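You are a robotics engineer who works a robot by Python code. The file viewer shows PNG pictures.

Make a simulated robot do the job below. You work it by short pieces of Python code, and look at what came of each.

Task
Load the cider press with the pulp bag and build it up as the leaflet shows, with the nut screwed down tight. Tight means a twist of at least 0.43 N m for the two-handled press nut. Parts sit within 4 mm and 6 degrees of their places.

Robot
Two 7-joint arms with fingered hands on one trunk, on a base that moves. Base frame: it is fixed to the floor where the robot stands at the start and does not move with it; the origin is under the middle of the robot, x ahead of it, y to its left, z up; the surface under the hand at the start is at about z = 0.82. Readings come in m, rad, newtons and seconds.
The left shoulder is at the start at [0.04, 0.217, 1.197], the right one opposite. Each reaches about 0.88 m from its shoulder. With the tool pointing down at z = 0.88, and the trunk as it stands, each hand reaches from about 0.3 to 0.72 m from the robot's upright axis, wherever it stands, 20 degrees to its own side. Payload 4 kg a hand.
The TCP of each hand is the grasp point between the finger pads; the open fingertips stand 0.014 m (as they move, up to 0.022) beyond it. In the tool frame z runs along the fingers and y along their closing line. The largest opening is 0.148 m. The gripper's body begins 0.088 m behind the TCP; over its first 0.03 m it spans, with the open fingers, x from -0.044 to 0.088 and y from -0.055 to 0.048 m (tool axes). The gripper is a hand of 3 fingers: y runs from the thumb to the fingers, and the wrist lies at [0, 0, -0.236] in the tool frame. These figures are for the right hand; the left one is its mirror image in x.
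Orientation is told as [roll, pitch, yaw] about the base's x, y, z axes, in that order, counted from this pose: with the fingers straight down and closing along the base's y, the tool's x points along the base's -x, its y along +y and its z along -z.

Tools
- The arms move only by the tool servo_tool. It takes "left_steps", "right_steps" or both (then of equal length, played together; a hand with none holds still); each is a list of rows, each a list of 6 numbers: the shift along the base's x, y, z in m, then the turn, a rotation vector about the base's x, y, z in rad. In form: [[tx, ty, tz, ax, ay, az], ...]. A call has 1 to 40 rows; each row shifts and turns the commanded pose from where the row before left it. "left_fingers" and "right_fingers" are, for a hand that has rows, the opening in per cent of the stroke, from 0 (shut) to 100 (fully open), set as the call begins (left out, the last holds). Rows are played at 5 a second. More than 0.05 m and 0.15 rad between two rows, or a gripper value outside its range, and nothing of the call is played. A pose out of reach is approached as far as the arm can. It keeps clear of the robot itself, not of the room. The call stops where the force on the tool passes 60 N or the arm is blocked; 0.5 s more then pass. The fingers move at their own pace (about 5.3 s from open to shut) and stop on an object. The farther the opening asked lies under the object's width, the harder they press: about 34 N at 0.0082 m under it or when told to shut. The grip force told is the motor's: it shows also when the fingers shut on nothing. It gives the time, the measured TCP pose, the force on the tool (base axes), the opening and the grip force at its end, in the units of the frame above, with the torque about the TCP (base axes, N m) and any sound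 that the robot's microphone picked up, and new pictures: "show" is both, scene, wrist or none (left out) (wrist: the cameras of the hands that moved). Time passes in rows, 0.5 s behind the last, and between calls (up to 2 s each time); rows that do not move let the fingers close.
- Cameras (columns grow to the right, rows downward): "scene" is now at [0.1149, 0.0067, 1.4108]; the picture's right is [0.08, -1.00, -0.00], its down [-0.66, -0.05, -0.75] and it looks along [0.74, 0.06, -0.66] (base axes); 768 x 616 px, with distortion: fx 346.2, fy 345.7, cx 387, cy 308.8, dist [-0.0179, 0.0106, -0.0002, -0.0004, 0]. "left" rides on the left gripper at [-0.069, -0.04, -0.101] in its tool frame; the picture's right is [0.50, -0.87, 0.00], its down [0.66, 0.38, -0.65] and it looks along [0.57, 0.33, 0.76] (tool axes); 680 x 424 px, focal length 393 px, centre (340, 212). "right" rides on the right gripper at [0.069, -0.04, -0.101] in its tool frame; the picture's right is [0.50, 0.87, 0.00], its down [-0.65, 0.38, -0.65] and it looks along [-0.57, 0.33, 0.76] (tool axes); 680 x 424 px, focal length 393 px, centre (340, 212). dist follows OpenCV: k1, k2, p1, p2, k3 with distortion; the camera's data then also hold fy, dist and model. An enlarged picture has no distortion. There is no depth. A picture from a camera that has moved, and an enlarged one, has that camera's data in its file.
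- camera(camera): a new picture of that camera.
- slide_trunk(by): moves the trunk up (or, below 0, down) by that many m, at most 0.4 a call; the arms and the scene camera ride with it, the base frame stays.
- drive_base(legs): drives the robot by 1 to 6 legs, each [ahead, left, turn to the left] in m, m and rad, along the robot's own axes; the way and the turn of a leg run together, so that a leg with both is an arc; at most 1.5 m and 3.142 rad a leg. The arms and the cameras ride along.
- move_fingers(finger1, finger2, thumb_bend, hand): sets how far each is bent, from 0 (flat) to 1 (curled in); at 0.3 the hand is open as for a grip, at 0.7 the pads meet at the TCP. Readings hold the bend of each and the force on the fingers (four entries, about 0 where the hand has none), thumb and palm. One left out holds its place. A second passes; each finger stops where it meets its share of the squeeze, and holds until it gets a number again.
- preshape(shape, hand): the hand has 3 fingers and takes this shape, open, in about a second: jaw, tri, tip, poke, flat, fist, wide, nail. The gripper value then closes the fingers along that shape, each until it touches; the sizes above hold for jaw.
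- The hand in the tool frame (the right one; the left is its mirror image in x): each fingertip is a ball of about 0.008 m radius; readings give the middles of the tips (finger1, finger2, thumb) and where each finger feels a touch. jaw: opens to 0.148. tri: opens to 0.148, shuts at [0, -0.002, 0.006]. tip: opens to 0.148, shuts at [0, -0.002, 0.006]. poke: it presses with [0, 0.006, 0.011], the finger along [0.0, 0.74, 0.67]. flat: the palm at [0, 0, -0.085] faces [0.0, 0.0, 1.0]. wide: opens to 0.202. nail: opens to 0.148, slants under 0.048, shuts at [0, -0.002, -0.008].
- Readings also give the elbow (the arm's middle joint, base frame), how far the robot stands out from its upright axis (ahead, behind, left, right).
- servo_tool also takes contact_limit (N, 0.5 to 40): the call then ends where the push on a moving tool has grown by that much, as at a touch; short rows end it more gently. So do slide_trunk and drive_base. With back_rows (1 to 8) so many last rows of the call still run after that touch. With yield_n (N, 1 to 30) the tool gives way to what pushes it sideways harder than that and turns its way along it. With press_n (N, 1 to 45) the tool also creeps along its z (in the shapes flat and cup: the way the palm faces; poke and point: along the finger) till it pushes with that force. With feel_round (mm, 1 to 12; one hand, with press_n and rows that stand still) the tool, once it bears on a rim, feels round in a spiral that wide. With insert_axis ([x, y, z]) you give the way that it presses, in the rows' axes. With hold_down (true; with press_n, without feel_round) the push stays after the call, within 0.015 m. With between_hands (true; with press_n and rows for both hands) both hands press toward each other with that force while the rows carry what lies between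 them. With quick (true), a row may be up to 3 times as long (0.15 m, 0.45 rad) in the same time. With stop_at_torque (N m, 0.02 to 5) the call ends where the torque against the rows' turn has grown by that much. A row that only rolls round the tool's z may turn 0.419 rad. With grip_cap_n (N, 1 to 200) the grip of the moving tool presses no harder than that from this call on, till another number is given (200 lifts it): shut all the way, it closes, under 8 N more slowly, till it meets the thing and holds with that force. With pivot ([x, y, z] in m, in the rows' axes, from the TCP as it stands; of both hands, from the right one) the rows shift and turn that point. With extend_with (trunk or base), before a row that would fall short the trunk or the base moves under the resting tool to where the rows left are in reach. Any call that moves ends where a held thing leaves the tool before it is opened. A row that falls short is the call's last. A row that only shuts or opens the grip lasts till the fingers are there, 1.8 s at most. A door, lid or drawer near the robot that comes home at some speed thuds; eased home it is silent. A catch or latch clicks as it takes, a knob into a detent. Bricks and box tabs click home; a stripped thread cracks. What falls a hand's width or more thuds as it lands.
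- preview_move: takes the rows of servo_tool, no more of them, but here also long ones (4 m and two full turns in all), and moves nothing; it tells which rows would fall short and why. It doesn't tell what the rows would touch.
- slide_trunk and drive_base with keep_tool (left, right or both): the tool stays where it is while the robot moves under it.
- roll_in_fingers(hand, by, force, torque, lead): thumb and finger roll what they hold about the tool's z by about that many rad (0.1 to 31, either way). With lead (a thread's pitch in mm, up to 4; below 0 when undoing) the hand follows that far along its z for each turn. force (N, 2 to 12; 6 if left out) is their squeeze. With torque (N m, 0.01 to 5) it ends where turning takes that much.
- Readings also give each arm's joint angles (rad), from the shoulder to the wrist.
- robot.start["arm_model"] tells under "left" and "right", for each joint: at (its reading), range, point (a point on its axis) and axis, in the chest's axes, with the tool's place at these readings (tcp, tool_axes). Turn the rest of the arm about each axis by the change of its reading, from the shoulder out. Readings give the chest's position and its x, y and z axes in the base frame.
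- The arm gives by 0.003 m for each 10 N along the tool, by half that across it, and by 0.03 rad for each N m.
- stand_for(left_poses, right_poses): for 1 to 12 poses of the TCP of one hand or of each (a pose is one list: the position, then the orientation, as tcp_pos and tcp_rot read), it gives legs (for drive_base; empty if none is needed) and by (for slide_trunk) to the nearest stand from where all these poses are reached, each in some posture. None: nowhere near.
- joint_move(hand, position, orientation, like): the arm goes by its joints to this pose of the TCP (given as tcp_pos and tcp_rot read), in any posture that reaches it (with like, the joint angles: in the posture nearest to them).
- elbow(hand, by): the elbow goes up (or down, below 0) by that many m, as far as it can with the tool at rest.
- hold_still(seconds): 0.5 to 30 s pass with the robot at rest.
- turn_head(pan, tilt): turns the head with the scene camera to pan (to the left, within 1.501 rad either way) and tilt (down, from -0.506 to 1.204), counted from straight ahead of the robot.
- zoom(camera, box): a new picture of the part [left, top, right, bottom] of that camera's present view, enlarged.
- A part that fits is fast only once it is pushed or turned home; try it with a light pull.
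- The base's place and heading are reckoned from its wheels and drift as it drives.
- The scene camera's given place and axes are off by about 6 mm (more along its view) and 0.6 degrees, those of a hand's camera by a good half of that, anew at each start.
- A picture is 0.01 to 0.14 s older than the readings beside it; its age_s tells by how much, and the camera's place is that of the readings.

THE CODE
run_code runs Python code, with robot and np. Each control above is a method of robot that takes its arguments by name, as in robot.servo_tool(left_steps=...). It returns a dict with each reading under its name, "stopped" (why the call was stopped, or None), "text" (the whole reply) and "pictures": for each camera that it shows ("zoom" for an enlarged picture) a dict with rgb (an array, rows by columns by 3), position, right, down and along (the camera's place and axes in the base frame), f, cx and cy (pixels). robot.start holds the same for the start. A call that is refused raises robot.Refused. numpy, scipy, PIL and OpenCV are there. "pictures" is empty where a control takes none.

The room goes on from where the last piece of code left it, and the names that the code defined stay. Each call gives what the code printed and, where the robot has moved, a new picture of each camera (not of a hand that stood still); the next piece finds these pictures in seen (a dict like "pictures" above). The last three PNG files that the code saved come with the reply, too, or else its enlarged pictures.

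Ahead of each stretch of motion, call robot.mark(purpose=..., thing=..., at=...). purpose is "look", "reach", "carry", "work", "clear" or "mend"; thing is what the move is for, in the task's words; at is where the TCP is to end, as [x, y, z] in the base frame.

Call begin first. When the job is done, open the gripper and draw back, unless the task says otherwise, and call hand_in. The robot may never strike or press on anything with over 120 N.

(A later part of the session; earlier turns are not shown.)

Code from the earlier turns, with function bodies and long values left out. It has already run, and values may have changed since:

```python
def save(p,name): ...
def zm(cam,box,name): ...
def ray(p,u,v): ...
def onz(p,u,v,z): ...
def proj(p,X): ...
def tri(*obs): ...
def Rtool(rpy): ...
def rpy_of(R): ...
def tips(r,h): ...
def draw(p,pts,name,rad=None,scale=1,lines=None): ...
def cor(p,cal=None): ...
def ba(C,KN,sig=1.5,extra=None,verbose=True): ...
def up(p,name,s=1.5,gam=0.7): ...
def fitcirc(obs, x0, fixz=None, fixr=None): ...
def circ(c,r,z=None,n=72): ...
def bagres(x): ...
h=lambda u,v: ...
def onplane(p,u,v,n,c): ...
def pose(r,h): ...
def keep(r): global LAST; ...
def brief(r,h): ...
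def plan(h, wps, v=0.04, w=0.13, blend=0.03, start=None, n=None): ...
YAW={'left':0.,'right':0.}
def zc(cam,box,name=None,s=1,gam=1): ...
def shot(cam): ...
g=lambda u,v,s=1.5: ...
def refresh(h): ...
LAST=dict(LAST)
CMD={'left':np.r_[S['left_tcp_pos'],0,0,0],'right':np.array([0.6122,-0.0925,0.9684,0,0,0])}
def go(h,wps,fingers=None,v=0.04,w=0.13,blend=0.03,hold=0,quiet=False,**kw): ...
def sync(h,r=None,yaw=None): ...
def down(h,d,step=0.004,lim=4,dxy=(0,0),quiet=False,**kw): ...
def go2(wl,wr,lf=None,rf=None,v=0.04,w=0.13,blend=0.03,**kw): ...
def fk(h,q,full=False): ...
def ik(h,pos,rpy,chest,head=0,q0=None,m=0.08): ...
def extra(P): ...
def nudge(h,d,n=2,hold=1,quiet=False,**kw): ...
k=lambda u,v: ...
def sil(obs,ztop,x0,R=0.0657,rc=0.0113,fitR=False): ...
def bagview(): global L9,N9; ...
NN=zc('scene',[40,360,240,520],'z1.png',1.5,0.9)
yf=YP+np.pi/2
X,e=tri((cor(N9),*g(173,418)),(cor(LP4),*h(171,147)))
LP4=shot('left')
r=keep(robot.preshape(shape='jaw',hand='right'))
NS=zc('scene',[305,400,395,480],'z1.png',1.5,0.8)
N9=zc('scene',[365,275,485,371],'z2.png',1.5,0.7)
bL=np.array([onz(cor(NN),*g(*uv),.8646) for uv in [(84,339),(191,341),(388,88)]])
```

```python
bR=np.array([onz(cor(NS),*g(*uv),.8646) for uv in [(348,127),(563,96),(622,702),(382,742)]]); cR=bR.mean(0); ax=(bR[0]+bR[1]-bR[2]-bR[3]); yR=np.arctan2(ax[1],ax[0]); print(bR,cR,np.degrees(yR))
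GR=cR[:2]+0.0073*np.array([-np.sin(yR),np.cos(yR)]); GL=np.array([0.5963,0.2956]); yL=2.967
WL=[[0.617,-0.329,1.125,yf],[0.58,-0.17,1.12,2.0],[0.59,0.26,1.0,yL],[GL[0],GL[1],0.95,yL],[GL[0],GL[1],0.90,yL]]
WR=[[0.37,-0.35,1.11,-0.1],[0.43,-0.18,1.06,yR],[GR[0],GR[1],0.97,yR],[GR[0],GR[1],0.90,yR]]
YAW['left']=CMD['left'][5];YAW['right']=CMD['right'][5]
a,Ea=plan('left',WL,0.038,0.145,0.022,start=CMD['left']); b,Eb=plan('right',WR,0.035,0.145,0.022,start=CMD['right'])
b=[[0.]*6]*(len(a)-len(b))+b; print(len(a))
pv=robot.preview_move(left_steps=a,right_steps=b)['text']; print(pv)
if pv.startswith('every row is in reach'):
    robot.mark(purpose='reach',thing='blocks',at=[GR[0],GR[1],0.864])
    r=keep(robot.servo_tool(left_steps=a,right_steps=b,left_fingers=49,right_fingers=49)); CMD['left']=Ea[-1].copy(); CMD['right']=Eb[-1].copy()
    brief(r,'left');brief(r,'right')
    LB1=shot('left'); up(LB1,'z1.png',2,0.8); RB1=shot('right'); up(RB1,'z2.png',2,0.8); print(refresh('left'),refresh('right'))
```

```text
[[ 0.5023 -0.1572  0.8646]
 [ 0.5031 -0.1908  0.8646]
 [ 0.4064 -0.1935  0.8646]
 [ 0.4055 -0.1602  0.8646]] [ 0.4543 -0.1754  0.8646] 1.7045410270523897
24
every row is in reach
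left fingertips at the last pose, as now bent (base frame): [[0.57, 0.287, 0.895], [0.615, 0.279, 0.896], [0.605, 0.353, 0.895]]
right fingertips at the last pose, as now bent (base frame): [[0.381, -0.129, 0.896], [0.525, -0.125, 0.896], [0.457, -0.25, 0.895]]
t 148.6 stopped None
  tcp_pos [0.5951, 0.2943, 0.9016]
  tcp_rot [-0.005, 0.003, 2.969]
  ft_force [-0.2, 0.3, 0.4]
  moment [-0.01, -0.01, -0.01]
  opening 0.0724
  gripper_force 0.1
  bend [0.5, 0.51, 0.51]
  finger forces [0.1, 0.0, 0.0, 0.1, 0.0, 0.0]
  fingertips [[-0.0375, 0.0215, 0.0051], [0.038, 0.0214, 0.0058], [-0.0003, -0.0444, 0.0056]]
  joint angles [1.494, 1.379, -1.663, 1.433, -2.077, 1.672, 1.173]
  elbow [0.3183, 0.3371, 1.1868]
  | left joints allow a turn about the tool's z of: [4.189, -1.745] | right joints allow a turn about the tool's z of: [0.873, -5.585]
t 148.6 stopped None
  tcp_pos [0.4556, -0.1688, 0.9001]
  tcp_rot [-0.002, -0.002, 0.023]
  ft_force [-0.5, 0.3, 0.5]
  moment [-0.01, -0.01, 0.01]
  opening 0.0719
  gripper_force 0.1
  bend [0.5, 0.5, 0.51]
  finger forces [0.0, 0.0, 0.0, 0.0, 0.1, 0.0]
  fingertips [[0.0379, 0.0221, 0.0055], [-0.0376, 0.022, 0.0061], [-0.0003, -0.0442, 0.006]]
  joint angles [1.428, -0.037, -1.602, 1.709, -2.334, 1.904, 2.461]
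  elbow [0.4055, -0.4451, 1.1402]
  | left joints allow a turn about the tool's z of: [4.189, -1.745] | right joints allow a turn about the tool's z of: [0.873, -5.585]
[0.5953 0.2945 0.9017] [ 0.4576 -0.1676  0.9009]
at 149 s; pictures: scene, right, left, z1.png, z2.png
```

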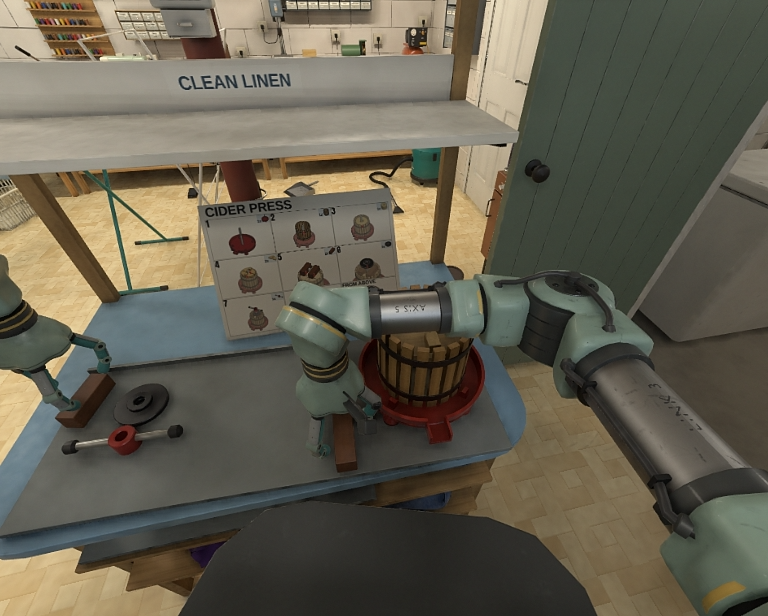

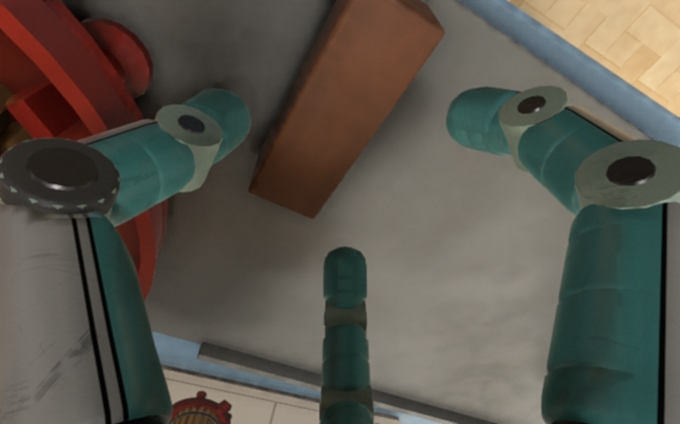

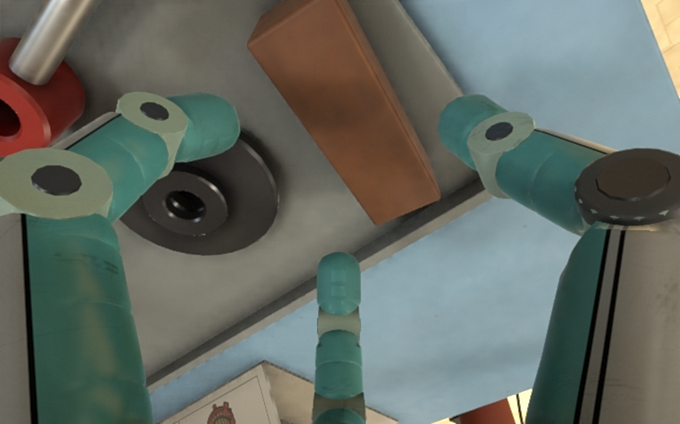

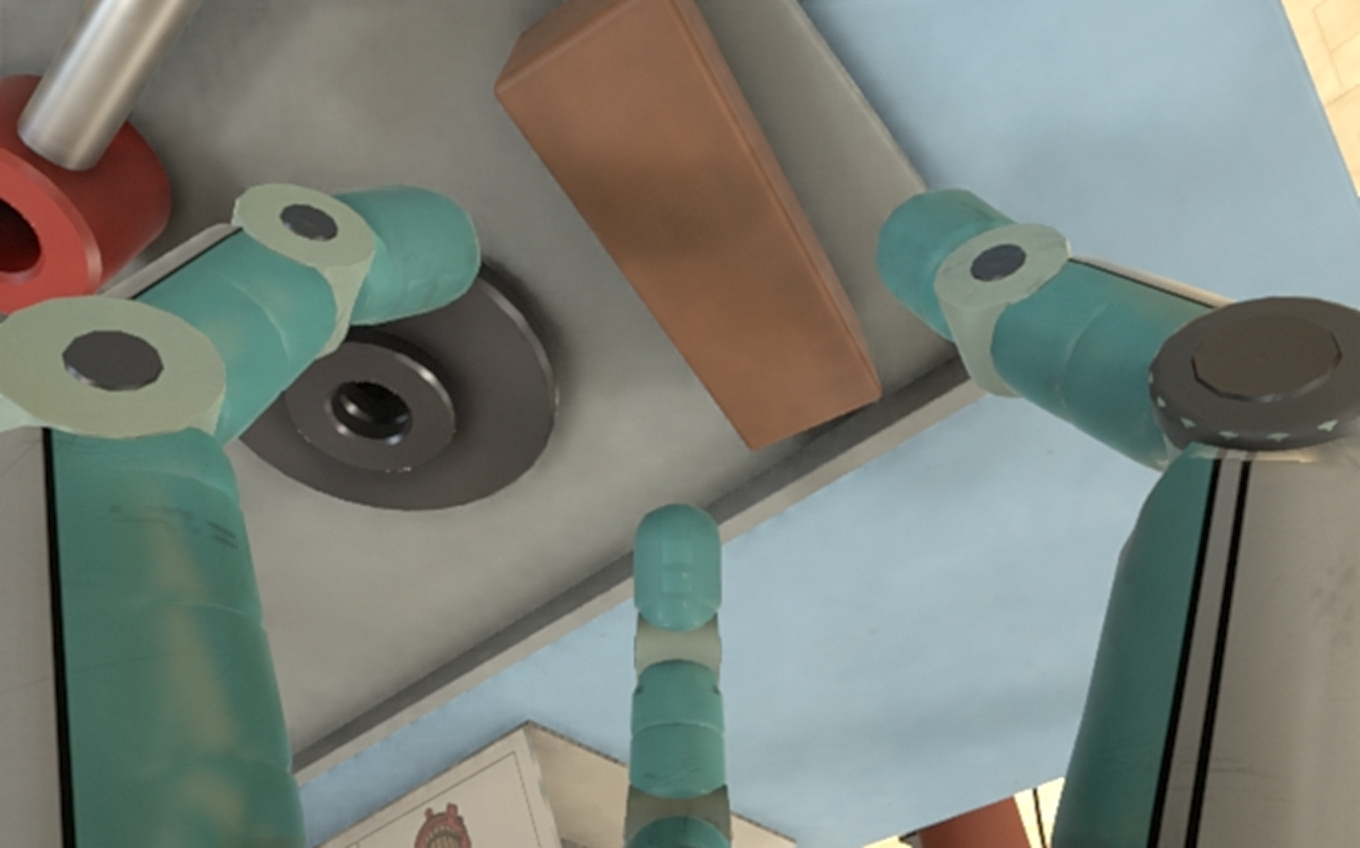

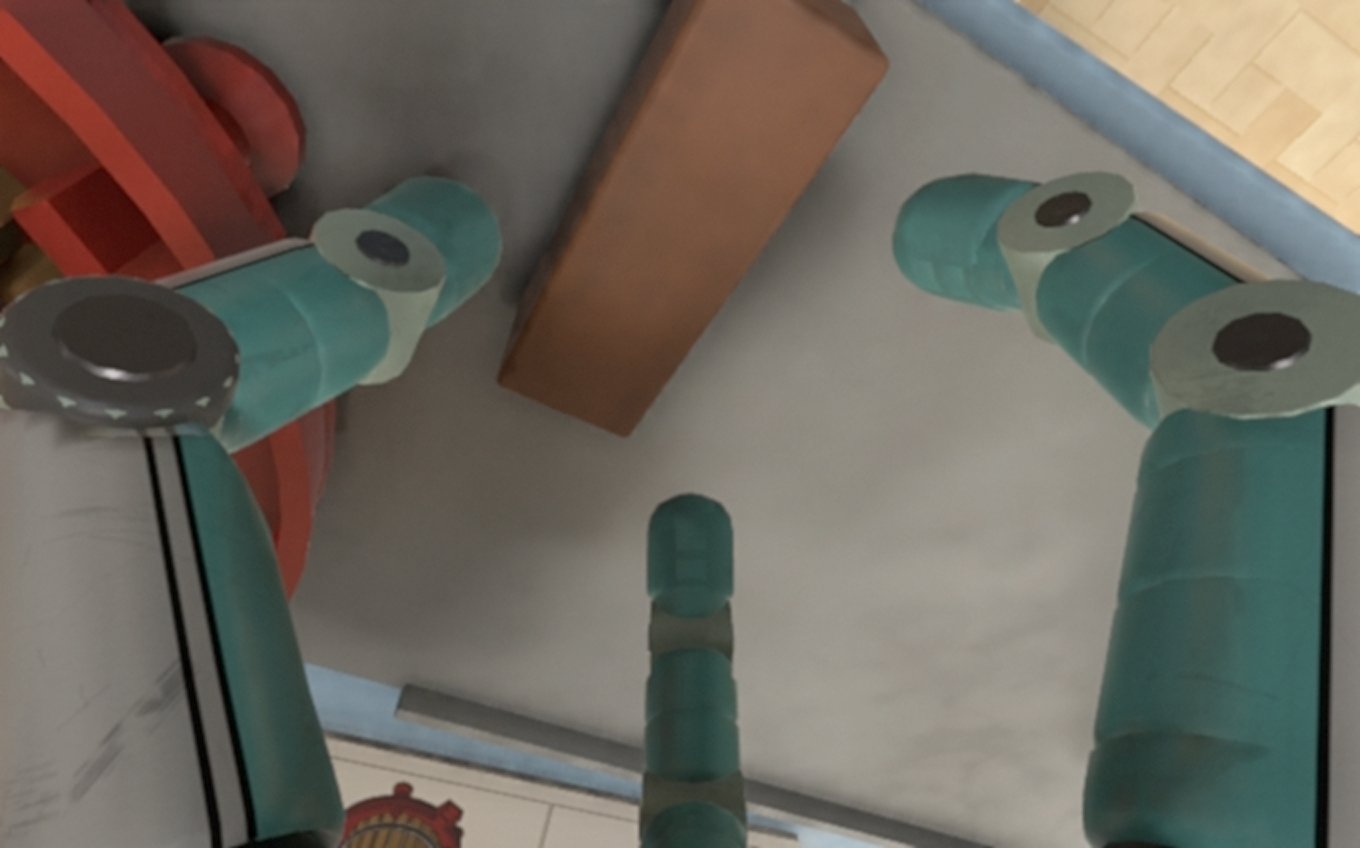

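```python
A=np.array([onz(cor(LB1),*h(*uv),.8642) for uv in [(493,92),(752,452),(881,399)]]); cL=(A[0]+A[2])/2; yl=np.arctan2(*(A[1]-A[0])[1::-1]); print(A,cL,np.degrees(yl))
B=np.array([onz(cor(RB1),*h(*uv),.8642) for uv in [(891,65),(627,438),(497,383)]]); cR=(B[0]+B[2])/2; yr=np.arctan2(*(B[1]-B[0])[1::-1]); print(B,cR,np.degrees(yr))
print('washer',onz(cor(LB1),*h(369,411),.8488))
yL=np.pi+yl; GL=cL[:2]+0.0073*np.array([-np.sin(yL),np.cos(yL)]); GR=cR[:2]+0.0073*np.array([-np.sin(yr),np.cos(yr)])
def corr(h_,tgt,k=0.5):
    T=(refresh(h_)+np.array(LAST[h_+'_tcp_pos']))/2
    return tgt+k*(CMD[h_][:2]-T[:2])
gl,gr=corr('left',GL),corr('right',GR); print(GL,gl,GR,gr)
assert np.linalg.norm(gl-CMD['left'][:2])<0.006 and np.linalg.norm(gr-CMD['right'][:2])<0.006
r=go2([[gl[0],gl[1],0.863,yL]],[[gr[0],gr[1],0.8635,yr]],v=0.012,blend=0.005)
r=keep(robot.servo_tool(left_steps=[[0]*6]*5,right_steps=[[0]*6]*5,left_fingers=18,right_fingers=18,grip_cap_n=14)); brief(r,'left');brief(r,'right')
LB2=shot('left'); up(LB2,'z1.png',2,0.8); RB2=shot('right'); up(RB2,'z2.png',2,0.8); print(refresh('left'),refresh('right'))
```

```text
[[0.5474 0.2942 0.8642]
 [0.6442 0.2783 0.8642]
 [0.65   0.3107 0.8642]] [0.5987 0.3025 0.8642] -9.338251250504515
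[[ 0.4052 -0.1594  0.8642]
 [ 0.5012 -0.1569  0.8642]
 [ 0.5019 -0.1895  0.8642]] [ 0.4536 -0.1745  0.8642] 1.4930759647257208
washer [0.5816 0.2041 0.8488]
[0.5975 0.2953] [0.598  0.2959] [ 0.4534 -0.1672] [ 0.4522 -0.1671]
t 150.1 stopped None
  tcp_pos [0.5951, 0.297, 0.864]
  tcp_rot [-0.005, 0.002, 2.979]
  ft_force [-1.4, 0.6, -1.0]
  moment [-0.03, 0.0, 0.04]
  opening 0.0724
  gripper_force 0.2
  bend [0.5, 0.51, 0.51]
  finger forces [0.0, 0.0, 0.0, 0.0, 0.0, 0.1]
  fingertips [[-0.0375, 0.0215, 0.0051], [0.038, 0.0214, 0.0058], [-0.0003, -0.0444, 0.0056]]
  joint angles [1.452, 1.353, -1.738, 1.386, -1.997, 1.522, 1.222]
  elbow [0.3242, 0.3324, 1.1806]
  | left joints allow a turn about the tool's z of: [4.189, -1.745] | right joints allow a turn about the tool's z of: [0.873, -5.76]
t 150.1 stopped None
  tcp_pos [0.4533, -0.1683, 0.8638]
  tcp_rot [-0.002, -0.004, 0.023]
  ft_force [-0.1, 0.0, 0.0]
  moment [0.02, 0.02, 0.0]
  opening 0.0719
  gripper_force 0.0
  bend [0.5, 0.5, 0.51]
  finger forces [0.1, 0.1, 0.0, 0.1, 0.0, 0.0]
  fingertips [[0.0379, 0.0221, 0.0055], [-0.0376, 0.022, 0.0061], [-0.0003, -0.0442, 0.006]]
  joint angles [1.363, -0.037, -1.646, 1.691, -2.379, 1.855, 2.475]
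  elbow [0.4014, -0.4457, 1.1178]
  | left joints allow a turn about the tool's z of: [4.189, -1.745] | right joints allow a turn about the tool's z of: [0.873, -5.76]
t 152.1 stopped None
  tcp_pos [0.5952, 0.2971, 0.8636]
  tcp_rot [-0.005, 0.002, 2.979]
  ft_force [-0.1, -0.7, 0.6]
  moment [0.02, 0.01, 0.0]
  opening 0.0408
  gripper_force 14.4
  bend [0.65, 0.65, 0.58]
  finger forces [7.0, 7.2, 0.1, 0.0, 14.3, 0.0]
  fingertips [[-0.0147, 0.0136, 0.0014], [0.0143, 0.014, 0.0021], [0.0001, -0.0301, 0.0058]]
  joint angles [1.452, 1.351, -1.74, 1.386, -1.997, 1.522, 1.222]
  elbow [0.323, 0.331, 1.1798]
  | left joints allow a turn about the tool's z of: [4.189, -1.745] | right joints allow a turn about the tool's z of: [0.873, -5.76] | left_mean force: [0.24, -0.02, 0.23] | left_touch: [[-0.014, 0.009, 0.0037], [0.0135, 0.0092, 0.0032], [-0.0001, -0.0258, 0.0063]]
t 152.1 stopped None
  tcp_pos [0.4528, -0.168, 0.8634]
  tcp_rot [-0.002, -0.002, 0.023]
  ft_force [0.6, 0.1, 0.8]
  moment [-0.05, 0.0, 0.0]
  opening 0.0389
  gripper_force 14.1
  bend [0.67, 0.67, 0.58]
  finger forces [7.6, 7.5, 0.0, 0.0, 14.8, 0.0]
  fingertips [[0.0114, 0.0141, 0.0022], [-0.0122, 0.0144, 0.0018], [-0.0006, -0.0308, 0.0058]]
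  joint angles [1.363, -0.037, -1.646, 1.691, -2.381, 1.857, 2.477]
  elbow [0.4014, -0.4457, 1.1178]
  | left joints allow a turn about the tool's z of: [4.189, -1.745] | right joints allow a turn about the tool's z of: [0.873, -5.76] | right_mean force: [0.01, 0.07, 0.3] | right_touch: [[0.0118, 0.008, 0.0028], [-0.0117, 0.0087, 0.0024], [-0.0001, -0.0256, 0.0065]]
[0.5965 0.2975 0.8639] [ 0.4556 -0.1669  0.8649]
at 152 s; pictures: scene, right, left, z1.png, z2.png
```

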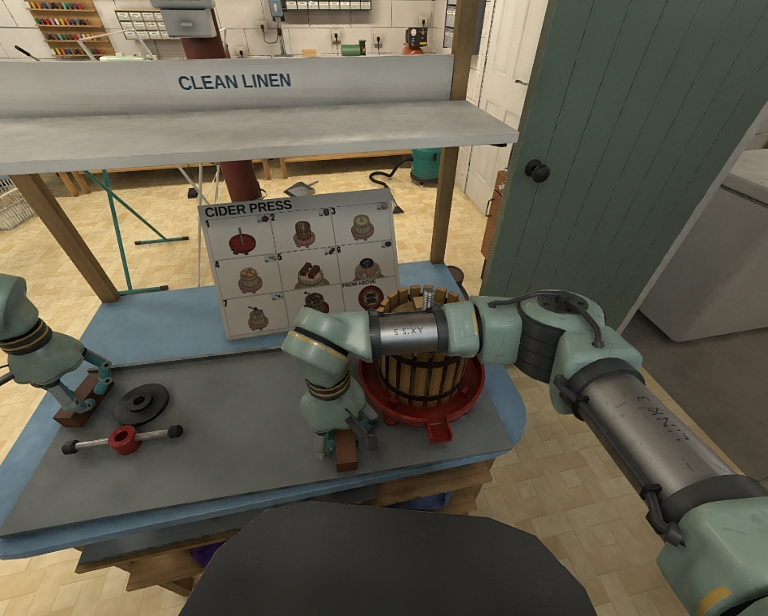

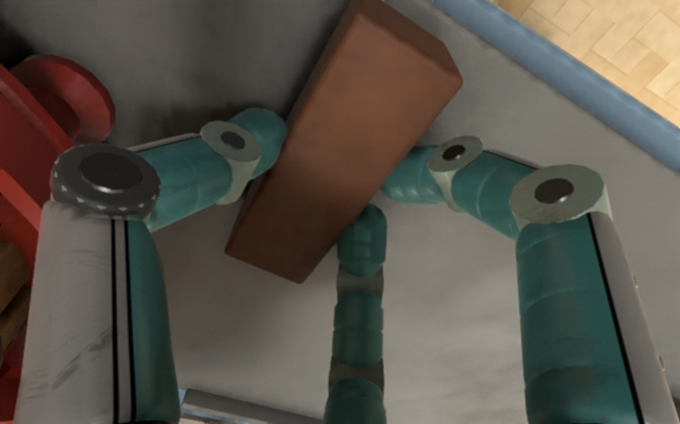

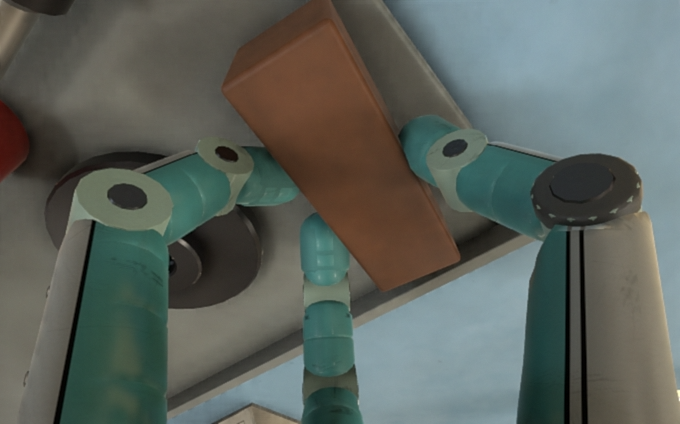

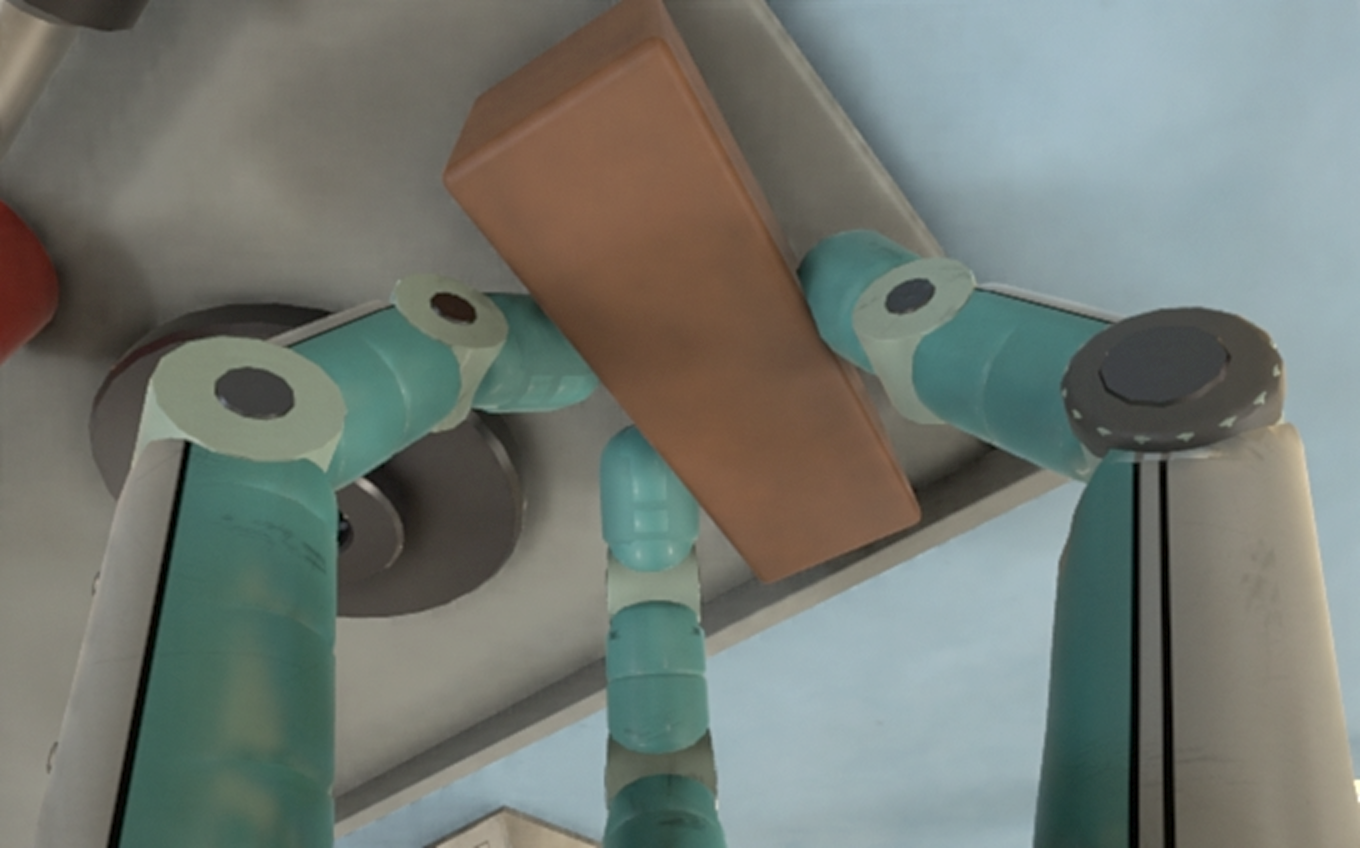

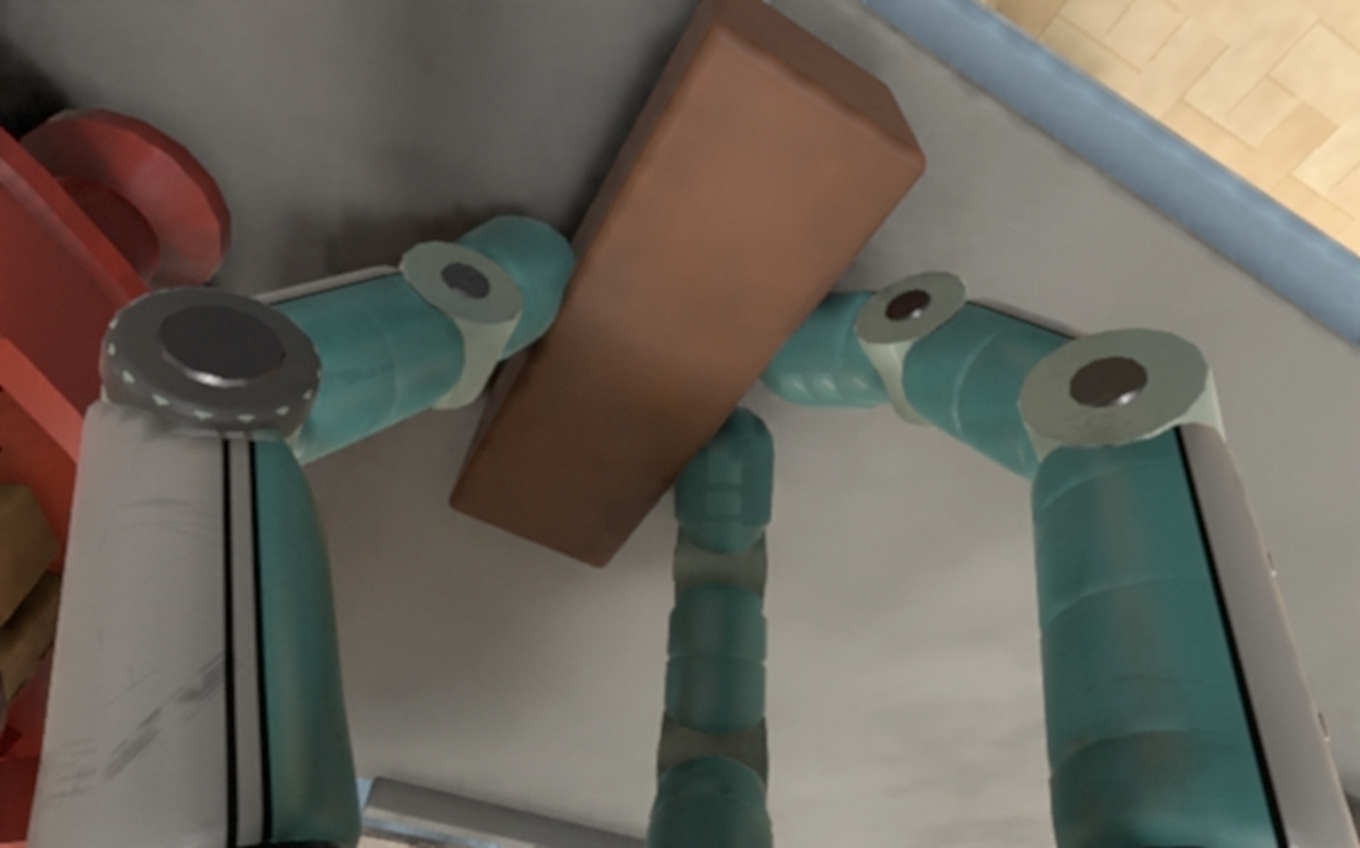

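```python
def fs(r):
    for h_ in ('left','right'): print(h_,r[h_+'_opening'],r[h_+'_gripper_force'],r[h_+'_finger forces'],r[h_+'_fingertips'],r[h_+'_tcp_pos'],r[h_+'_ft_force'],r.get(h_+'_touch'))
dn=[[0,0,0,0,0,0],[0,0,-0.0005,0,0,0],[0,0,-0.001,0,0,0]]
r=keep(robot.servo_tool(left_steps=dn,right_steps=dn,left_fingers=36,right_fingers=36)); fs(r)
CMD['left'][2]-=0.0015; CMD['right'][2]-=0.0015
r=keep(robot.servo_tool(left_steps=[[0]*6]*3,right_steps=[[0]*6]*3,left_fingers=28,right_fingers=28,grip_cap_n=8)); fs(r)
```

```text
left 0.0535 0.1 [0.0, 0.0, 0.0, 0.0, 0.1, 0.1] [[-0.0296, 0.0177, 0.0051], [0.0285, 0.0172, 0.0063], [0.0001, -0.0349, 0.0063]] [0.5963, 0.2958, 0.8612] [0.3, -0.8, 0.4] None
right 0.0525 0.0 [0.1, 0.0, 0.0, 0.0, 0.0, 0.1] [[0.0286, 0.0182, 0.005], [-0.0295, 0.0192, 0.0059], [0.0007, -0.0347, 0.0062]] [0.4543, -0.1685, 0.8632] [0.3, -0.2, 0.3] None
left 0.0436 7.9 [4.1, 4.1, 0.0, 0.1, 8.1, 0.0] [[-0.0199, 0.0156, 0.0038], [0.0194, 0.0155, 0.0037], [-0.0004, -0.0307, 0.006]] [0.5966, 0.296, 0.8612] [0.8, 0.3, -0.1] [[-0.0202, 0.0087, 0.0044], [0.0186, 0.0091, 0.0031], [0.0, -0.0247, 0.0061]]
right 0.0435 8.3 [3.9, 4.7, 0.0, 0.0, 8.6, 0.0] [[0.0207, 0.0142, 0.0039], [-0.0209, 0.0156, 0.0049], [0.0004, -0.0314, 0.0055]] [0.4543, -0.1685, 0.8627] [-1.0, -0.3, 0.3] [[0.0218, 0.0077, 0.004], [-0.0209, 0.0095, 0.0054], [0.0, -0.0242, 0.0064]]
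at 156 s; pictures: scene, right
```

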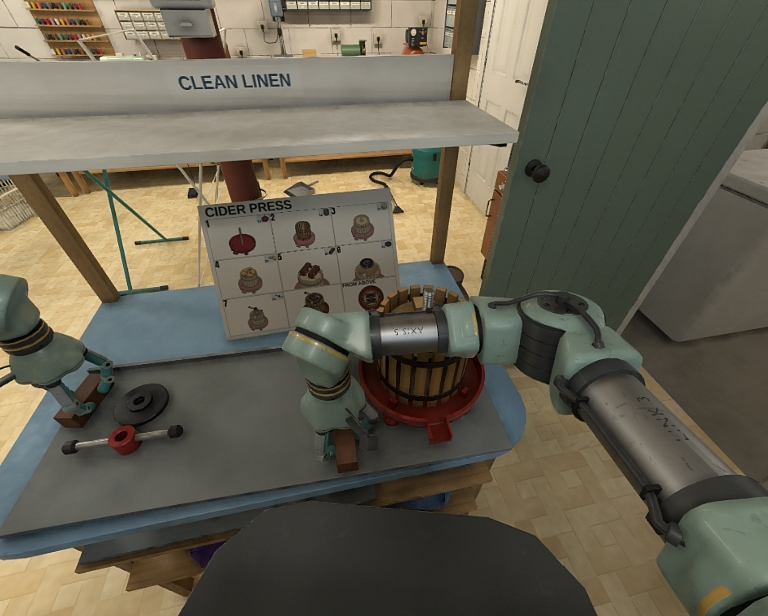

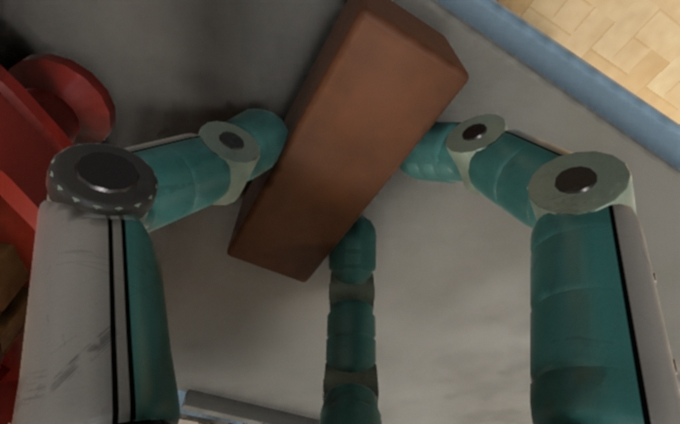

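```python
yb=np.radians(1.7)
robot.mark(purpose='carry',thing='first block',at=[0.5645,-0.3533,1.025])
r=go('right',[[0.45,-0.167,0.94,yr],[0.44,-0.19,1.09,yb],[0.50,-0.31,1.135,yb],[0.5645,-0.356,1.13,yb],[0.5645,-0.355,1.092,yb]],v=0.03,blend=0.015,hold=1)
RB3=shot('right'); up(RB3,'z1.png',2,0.8); print(refresh('right'))
N9=zc('scene',[365,235,505,365],'z2.png',1.5,0.8)
```

```text
t 160.0 stopped None
  tcp_pos [0.5661, -0.3552, 1.0918]
  tcp_rot [-0.002, -0.004, 0.023]
  ft_force [0.3, -0.4, -0.1]
  moment [0.0, 0.02, -0.04]
  opening 0.0442
  gripper_force 7.6
  bend [0.61, 0.61, 0.57]
  finger forces [4.9, 5.2, 0.0, 0.0, 10.1, 0.0]
  fingertips [[0.0213, 0.0133, 0.0052], [-0.0209, 0.013, 0.004], [-0.0002, -0.0313, 0.0057]]
  joint angles [1.827, 0.284, -1.555, 1.41, -2.058, 2.091, 1.754]
  elbow [0.3714, -0.5576, 1.2908]
  | right joints allow a turn about the tool's z of: [1.745, -4.712] | right_touch: [[0.0218, 0.0072, 0.0049], [-0.0207, 0.0083, 0.0036], [0.0003, -0.0267, 0.0062]]
  cmd [ 0.5645 -0.355   1.092   0.      0.      0.0297]
[ 0.5684 -0.3545  1.0927]
at 160 s; pictures: scene, right, z1.png, z2.png
```

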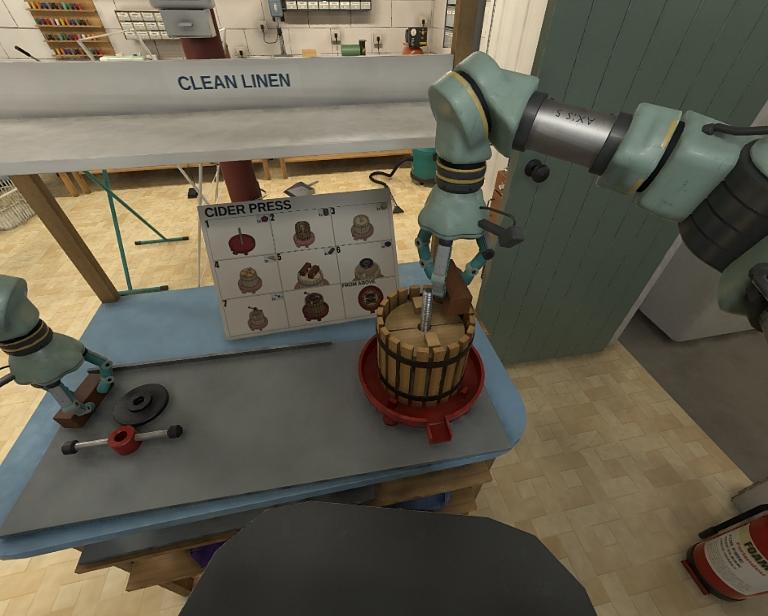

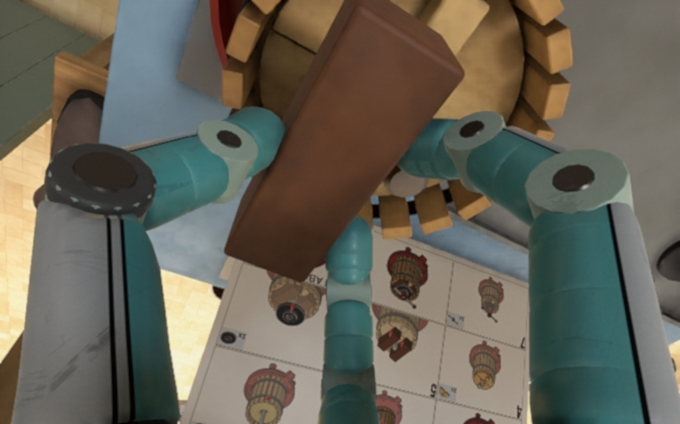

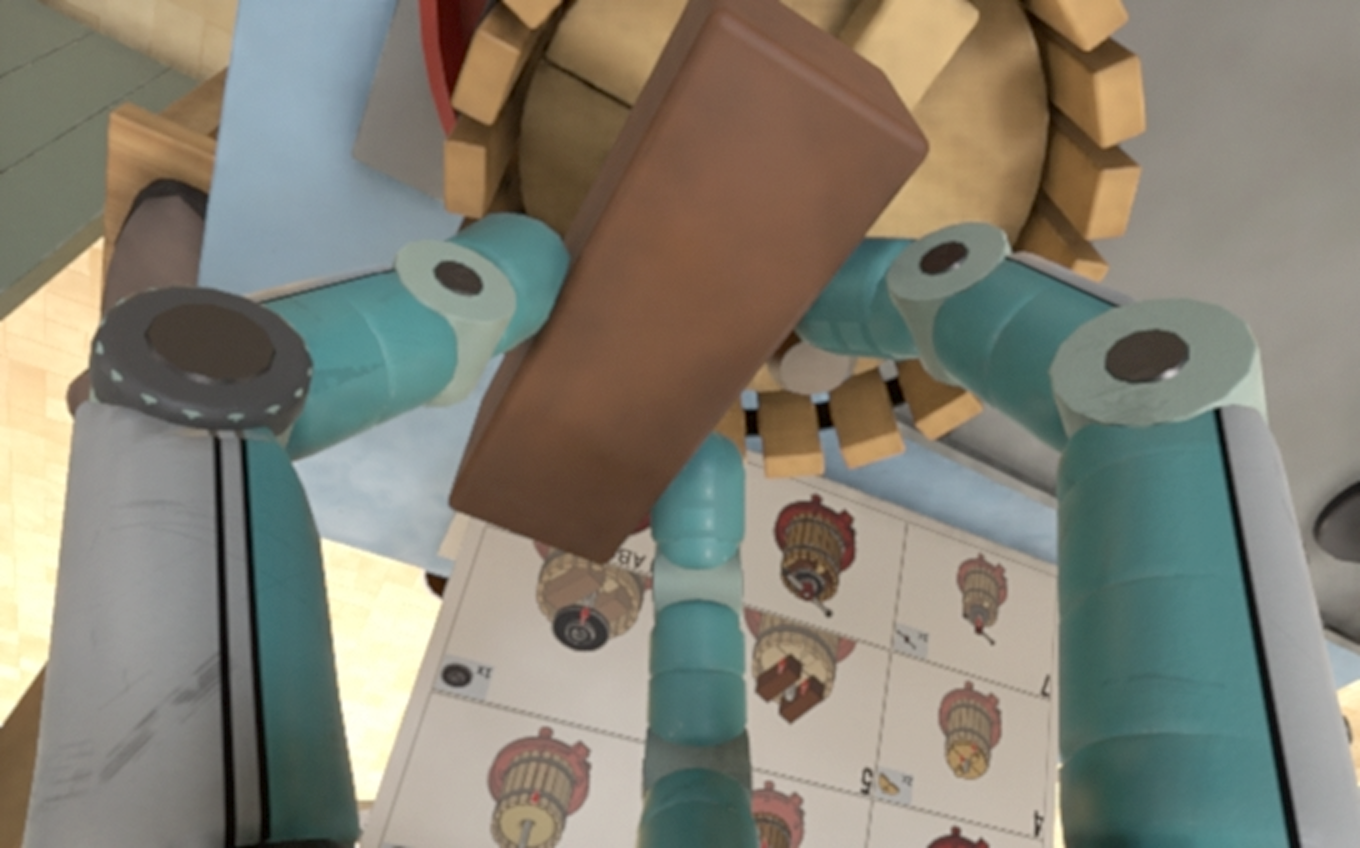

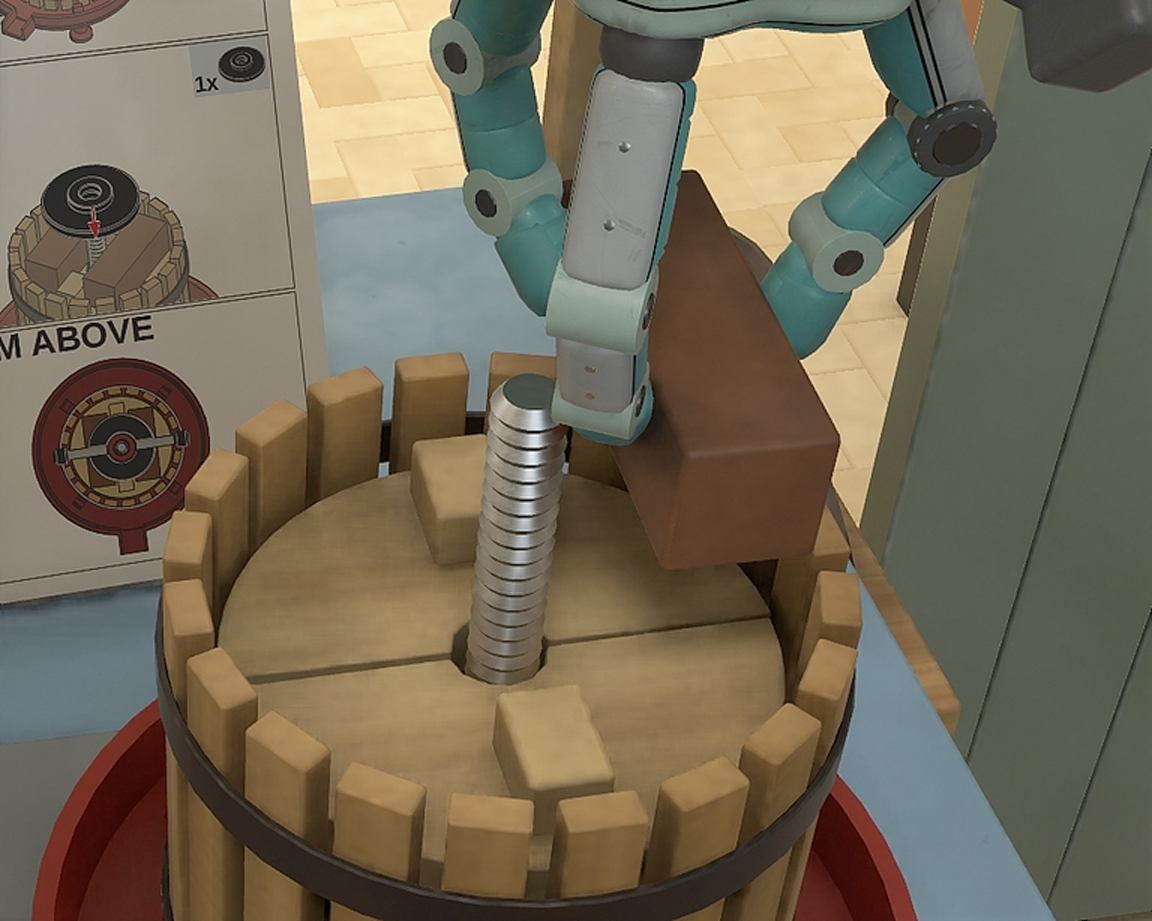

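```python
Q={}
for n_,a,b in [('NL',(684,458),(929,146)),('NR',(839,441),(722,8)),('FR',(696,169),(448,505)),('sp',(531,392),(814,369))]:
    Q[n_],e=tri((cor(N9),*g(*a)),(cor(RB3),*h(*b))); print(n_,Q[n_],e)
c=(Q['NL']+Q['FR'])/2; print('centre',c,'yaw',np.degrees(np.arctan2(*(Q['FR']-Q['NR'])[1::-1])),'rel',c-Q['sp'])
```

```text
NL [ 0.5164 -0.3495  1.0935] [0.0004 0.0004]
NR [ 0.5165 -0.3815  1.0943] [0.0006 0.0006]
FR [ 0.6113 -0.379   1.096 ] [0.0003 0.0003]
sp [ 0.5622 -0.3301  1.0757] [0.0003 0.0003]
centre [ 0.5638 -0.3642  1.0948] yaw 1.568403018914713 rel [ 0.0016 -0.0341  0.0191]
at 160 s; pictures: none, as the robot has not moved
```

```python
r=down('right',0.072,step=0.005,lim=2.5,dxy=(-0.0003,0.0025))
RB3=shot('right'); up(RB3,'z1.png',2,0.8); print(refresh('right'))
N9=zc('scene',[365,262,495,366],'z2.png',1.5,0.7)
```

```text
t 163.7 stopped stopped in row 15 (right hand): the force on the tool changed by as much as was asked; the commanded pose now lies on the row's line, as far along as the tool got
  tcp_pos [0.5656, -0.3529, 1.0261]
  tcp_rot [-0.004, 0.002, 0.032]
  ft_force [0.2, 0.2, 0.2]
  moment [-0.01, 0.05, 0.0]
  opening 0.0446
  gripper_force 7.3
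  bend [0.61, 0.61, 0.57]
  finger forces [5.4, 5.1, 0.1, 0.0, 10.4, 0.1]
  fingertips [[0.0213, 0.0133, 0.0052], [-0.0209, 0.013, 0.004], [-0.0002, -0.0313, 0.0057]]
  joint angles [1.703, 0.297, -1.566, 1.471, -2.112, 1.993, 1.838]
  elbow [0.376, -0.5608, 1.2463]
  | right joints allow a turn about the tool's z of: [1.571, -4.887] | stopped in row 15 (right hand): the force on the tool changed by as much as was asked; the commanded pose now lies on the row's line, as far along as the tool got | right_touch: [[0.0218, 0.0065, 0.0049], [-0.021, 0.0079, 0.0041], [0.0001, -0.0259, 0.0059]]
[ 0.568  -0.3528  1.0256]
at 164 s; pictures: scene, right, z1.png, z2.png
```

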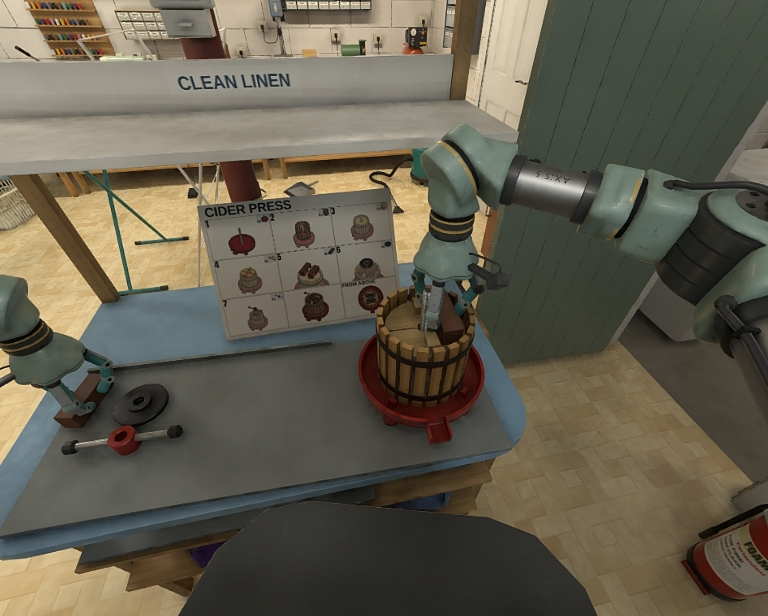

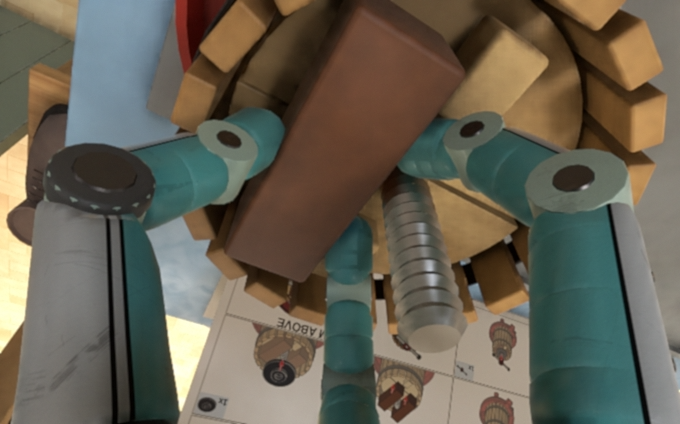

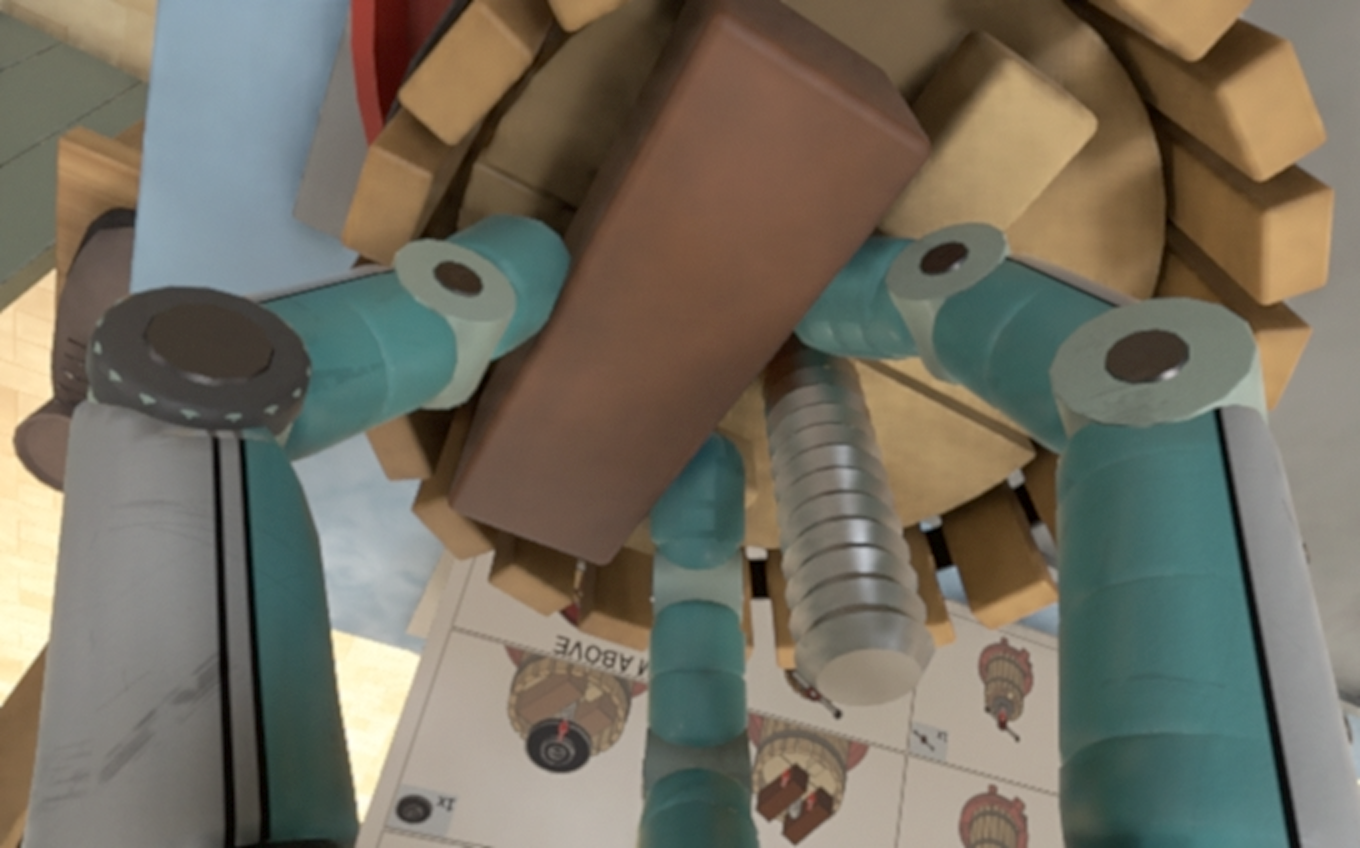

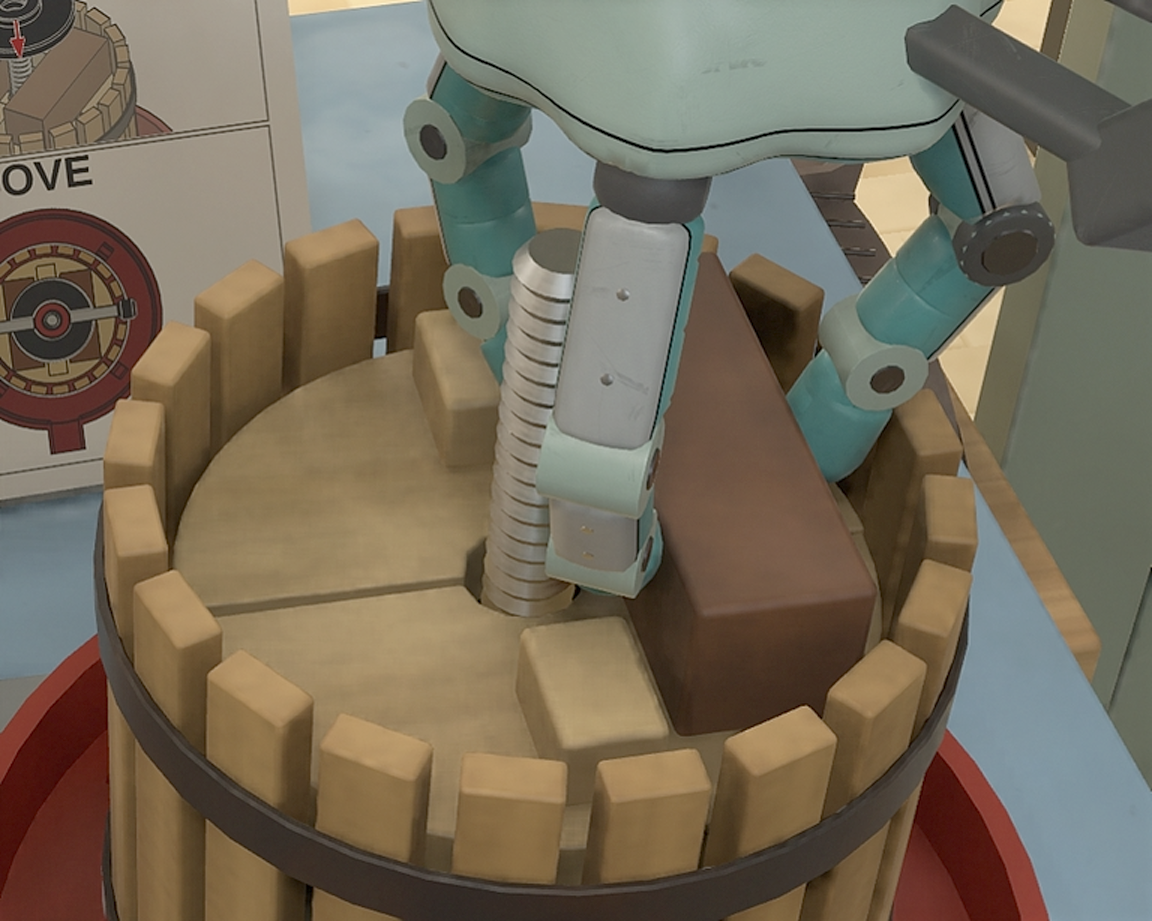

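```python
Q={}
for n_,a,b in [('NL',(697,614),(931,146)),('NR',(876,593),(722,8)),('FR',(717,251),(448,505)),('sp',(558,250),(869,677))]:
    Q[n_],e=tri((cor(N9),*g(*a)),(cor(RB3),*h(*b))); print(n_,Q[n_],e)
c=(Q['NL']+Q['FR'])/2; rel=c-Q['sp']; print('centre',c,'yaw',np.degrees(np.arctan2(*(Q['FR']-Q['NR'])[1::-1])),'rel',rel)
if np.linalg.norm(rel[:2]-[0.0008,-0.031])<0.0022:
    robot.mark(purpose='clear',thing='first block',at=[0.40,-0.55,1.13])
    r=brief(robot.servo_tool(right_steps=[[0]*6]*3,right_fingers=37),'right')
    if max(r['right_finger forces'])<3:
        p=CMD['right']
        r=go('right',[[p[0],p[1]+0.001,1.04,yb],[p[0],p[1]+0.001,1.11,yb]],v=0.02,blend=0.008,quiet=True)
    N9=zc('scene',[365,262,495,366],'z2.png',1.5,0.7)
```

```text
NL [ 0.5165 -0.3479  1.0276] [0.0002 0.0002]
NR [ 0.5168 -0.38    1.0284] [0.0002 0.0002]
FR [ 0.6118 -0.3769  1.0291] [0.0004 0.0004]
sp [ 0.5628 -0.3295  1.0743] [0.0006 0.0006]
centre [ 0.5642 -0.3624  1.0284] yaw 1.887319517668397 rel [ 0.0014 -0.0328 -0.0459]
t 165.6 stopped None
  tcp_pos [0.5658, -0.3524, 1.027]
  tcp_rot [-0.003, -0.003, 0.031]
  ft_force [-2.1, -0.4, 2.9]
  moment [0.04, -0.04, 0.03]
  opening 0.0543
  gripper_force 0.1
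  bend [0.56, 0.57, 0.55]
  finger forces [0.3, 3.9, 0.1, 0.0, 0.0, 0.0]
  fingertips [[0.0294, 0.0175, 0.0051], [-0.028, 0.0162, 0.0044], [0.0001, -0.035, 0.0057]]
  joint angles [1.703, 0.298, -1.564, 1.473, -2.11, 1.991, 1.838]
  elbow [0.3789, -0.5642, 1.2483]
  | right joints allow a turn about the tool's z of: [1.571, -4.887] | right_mean force: [-0.57, -0.28, 1.06] | right_touch: [-, [-0.0276, 0.0131, 0.0136], -]
at 166 s; pictures: scene, right, z2.png
```

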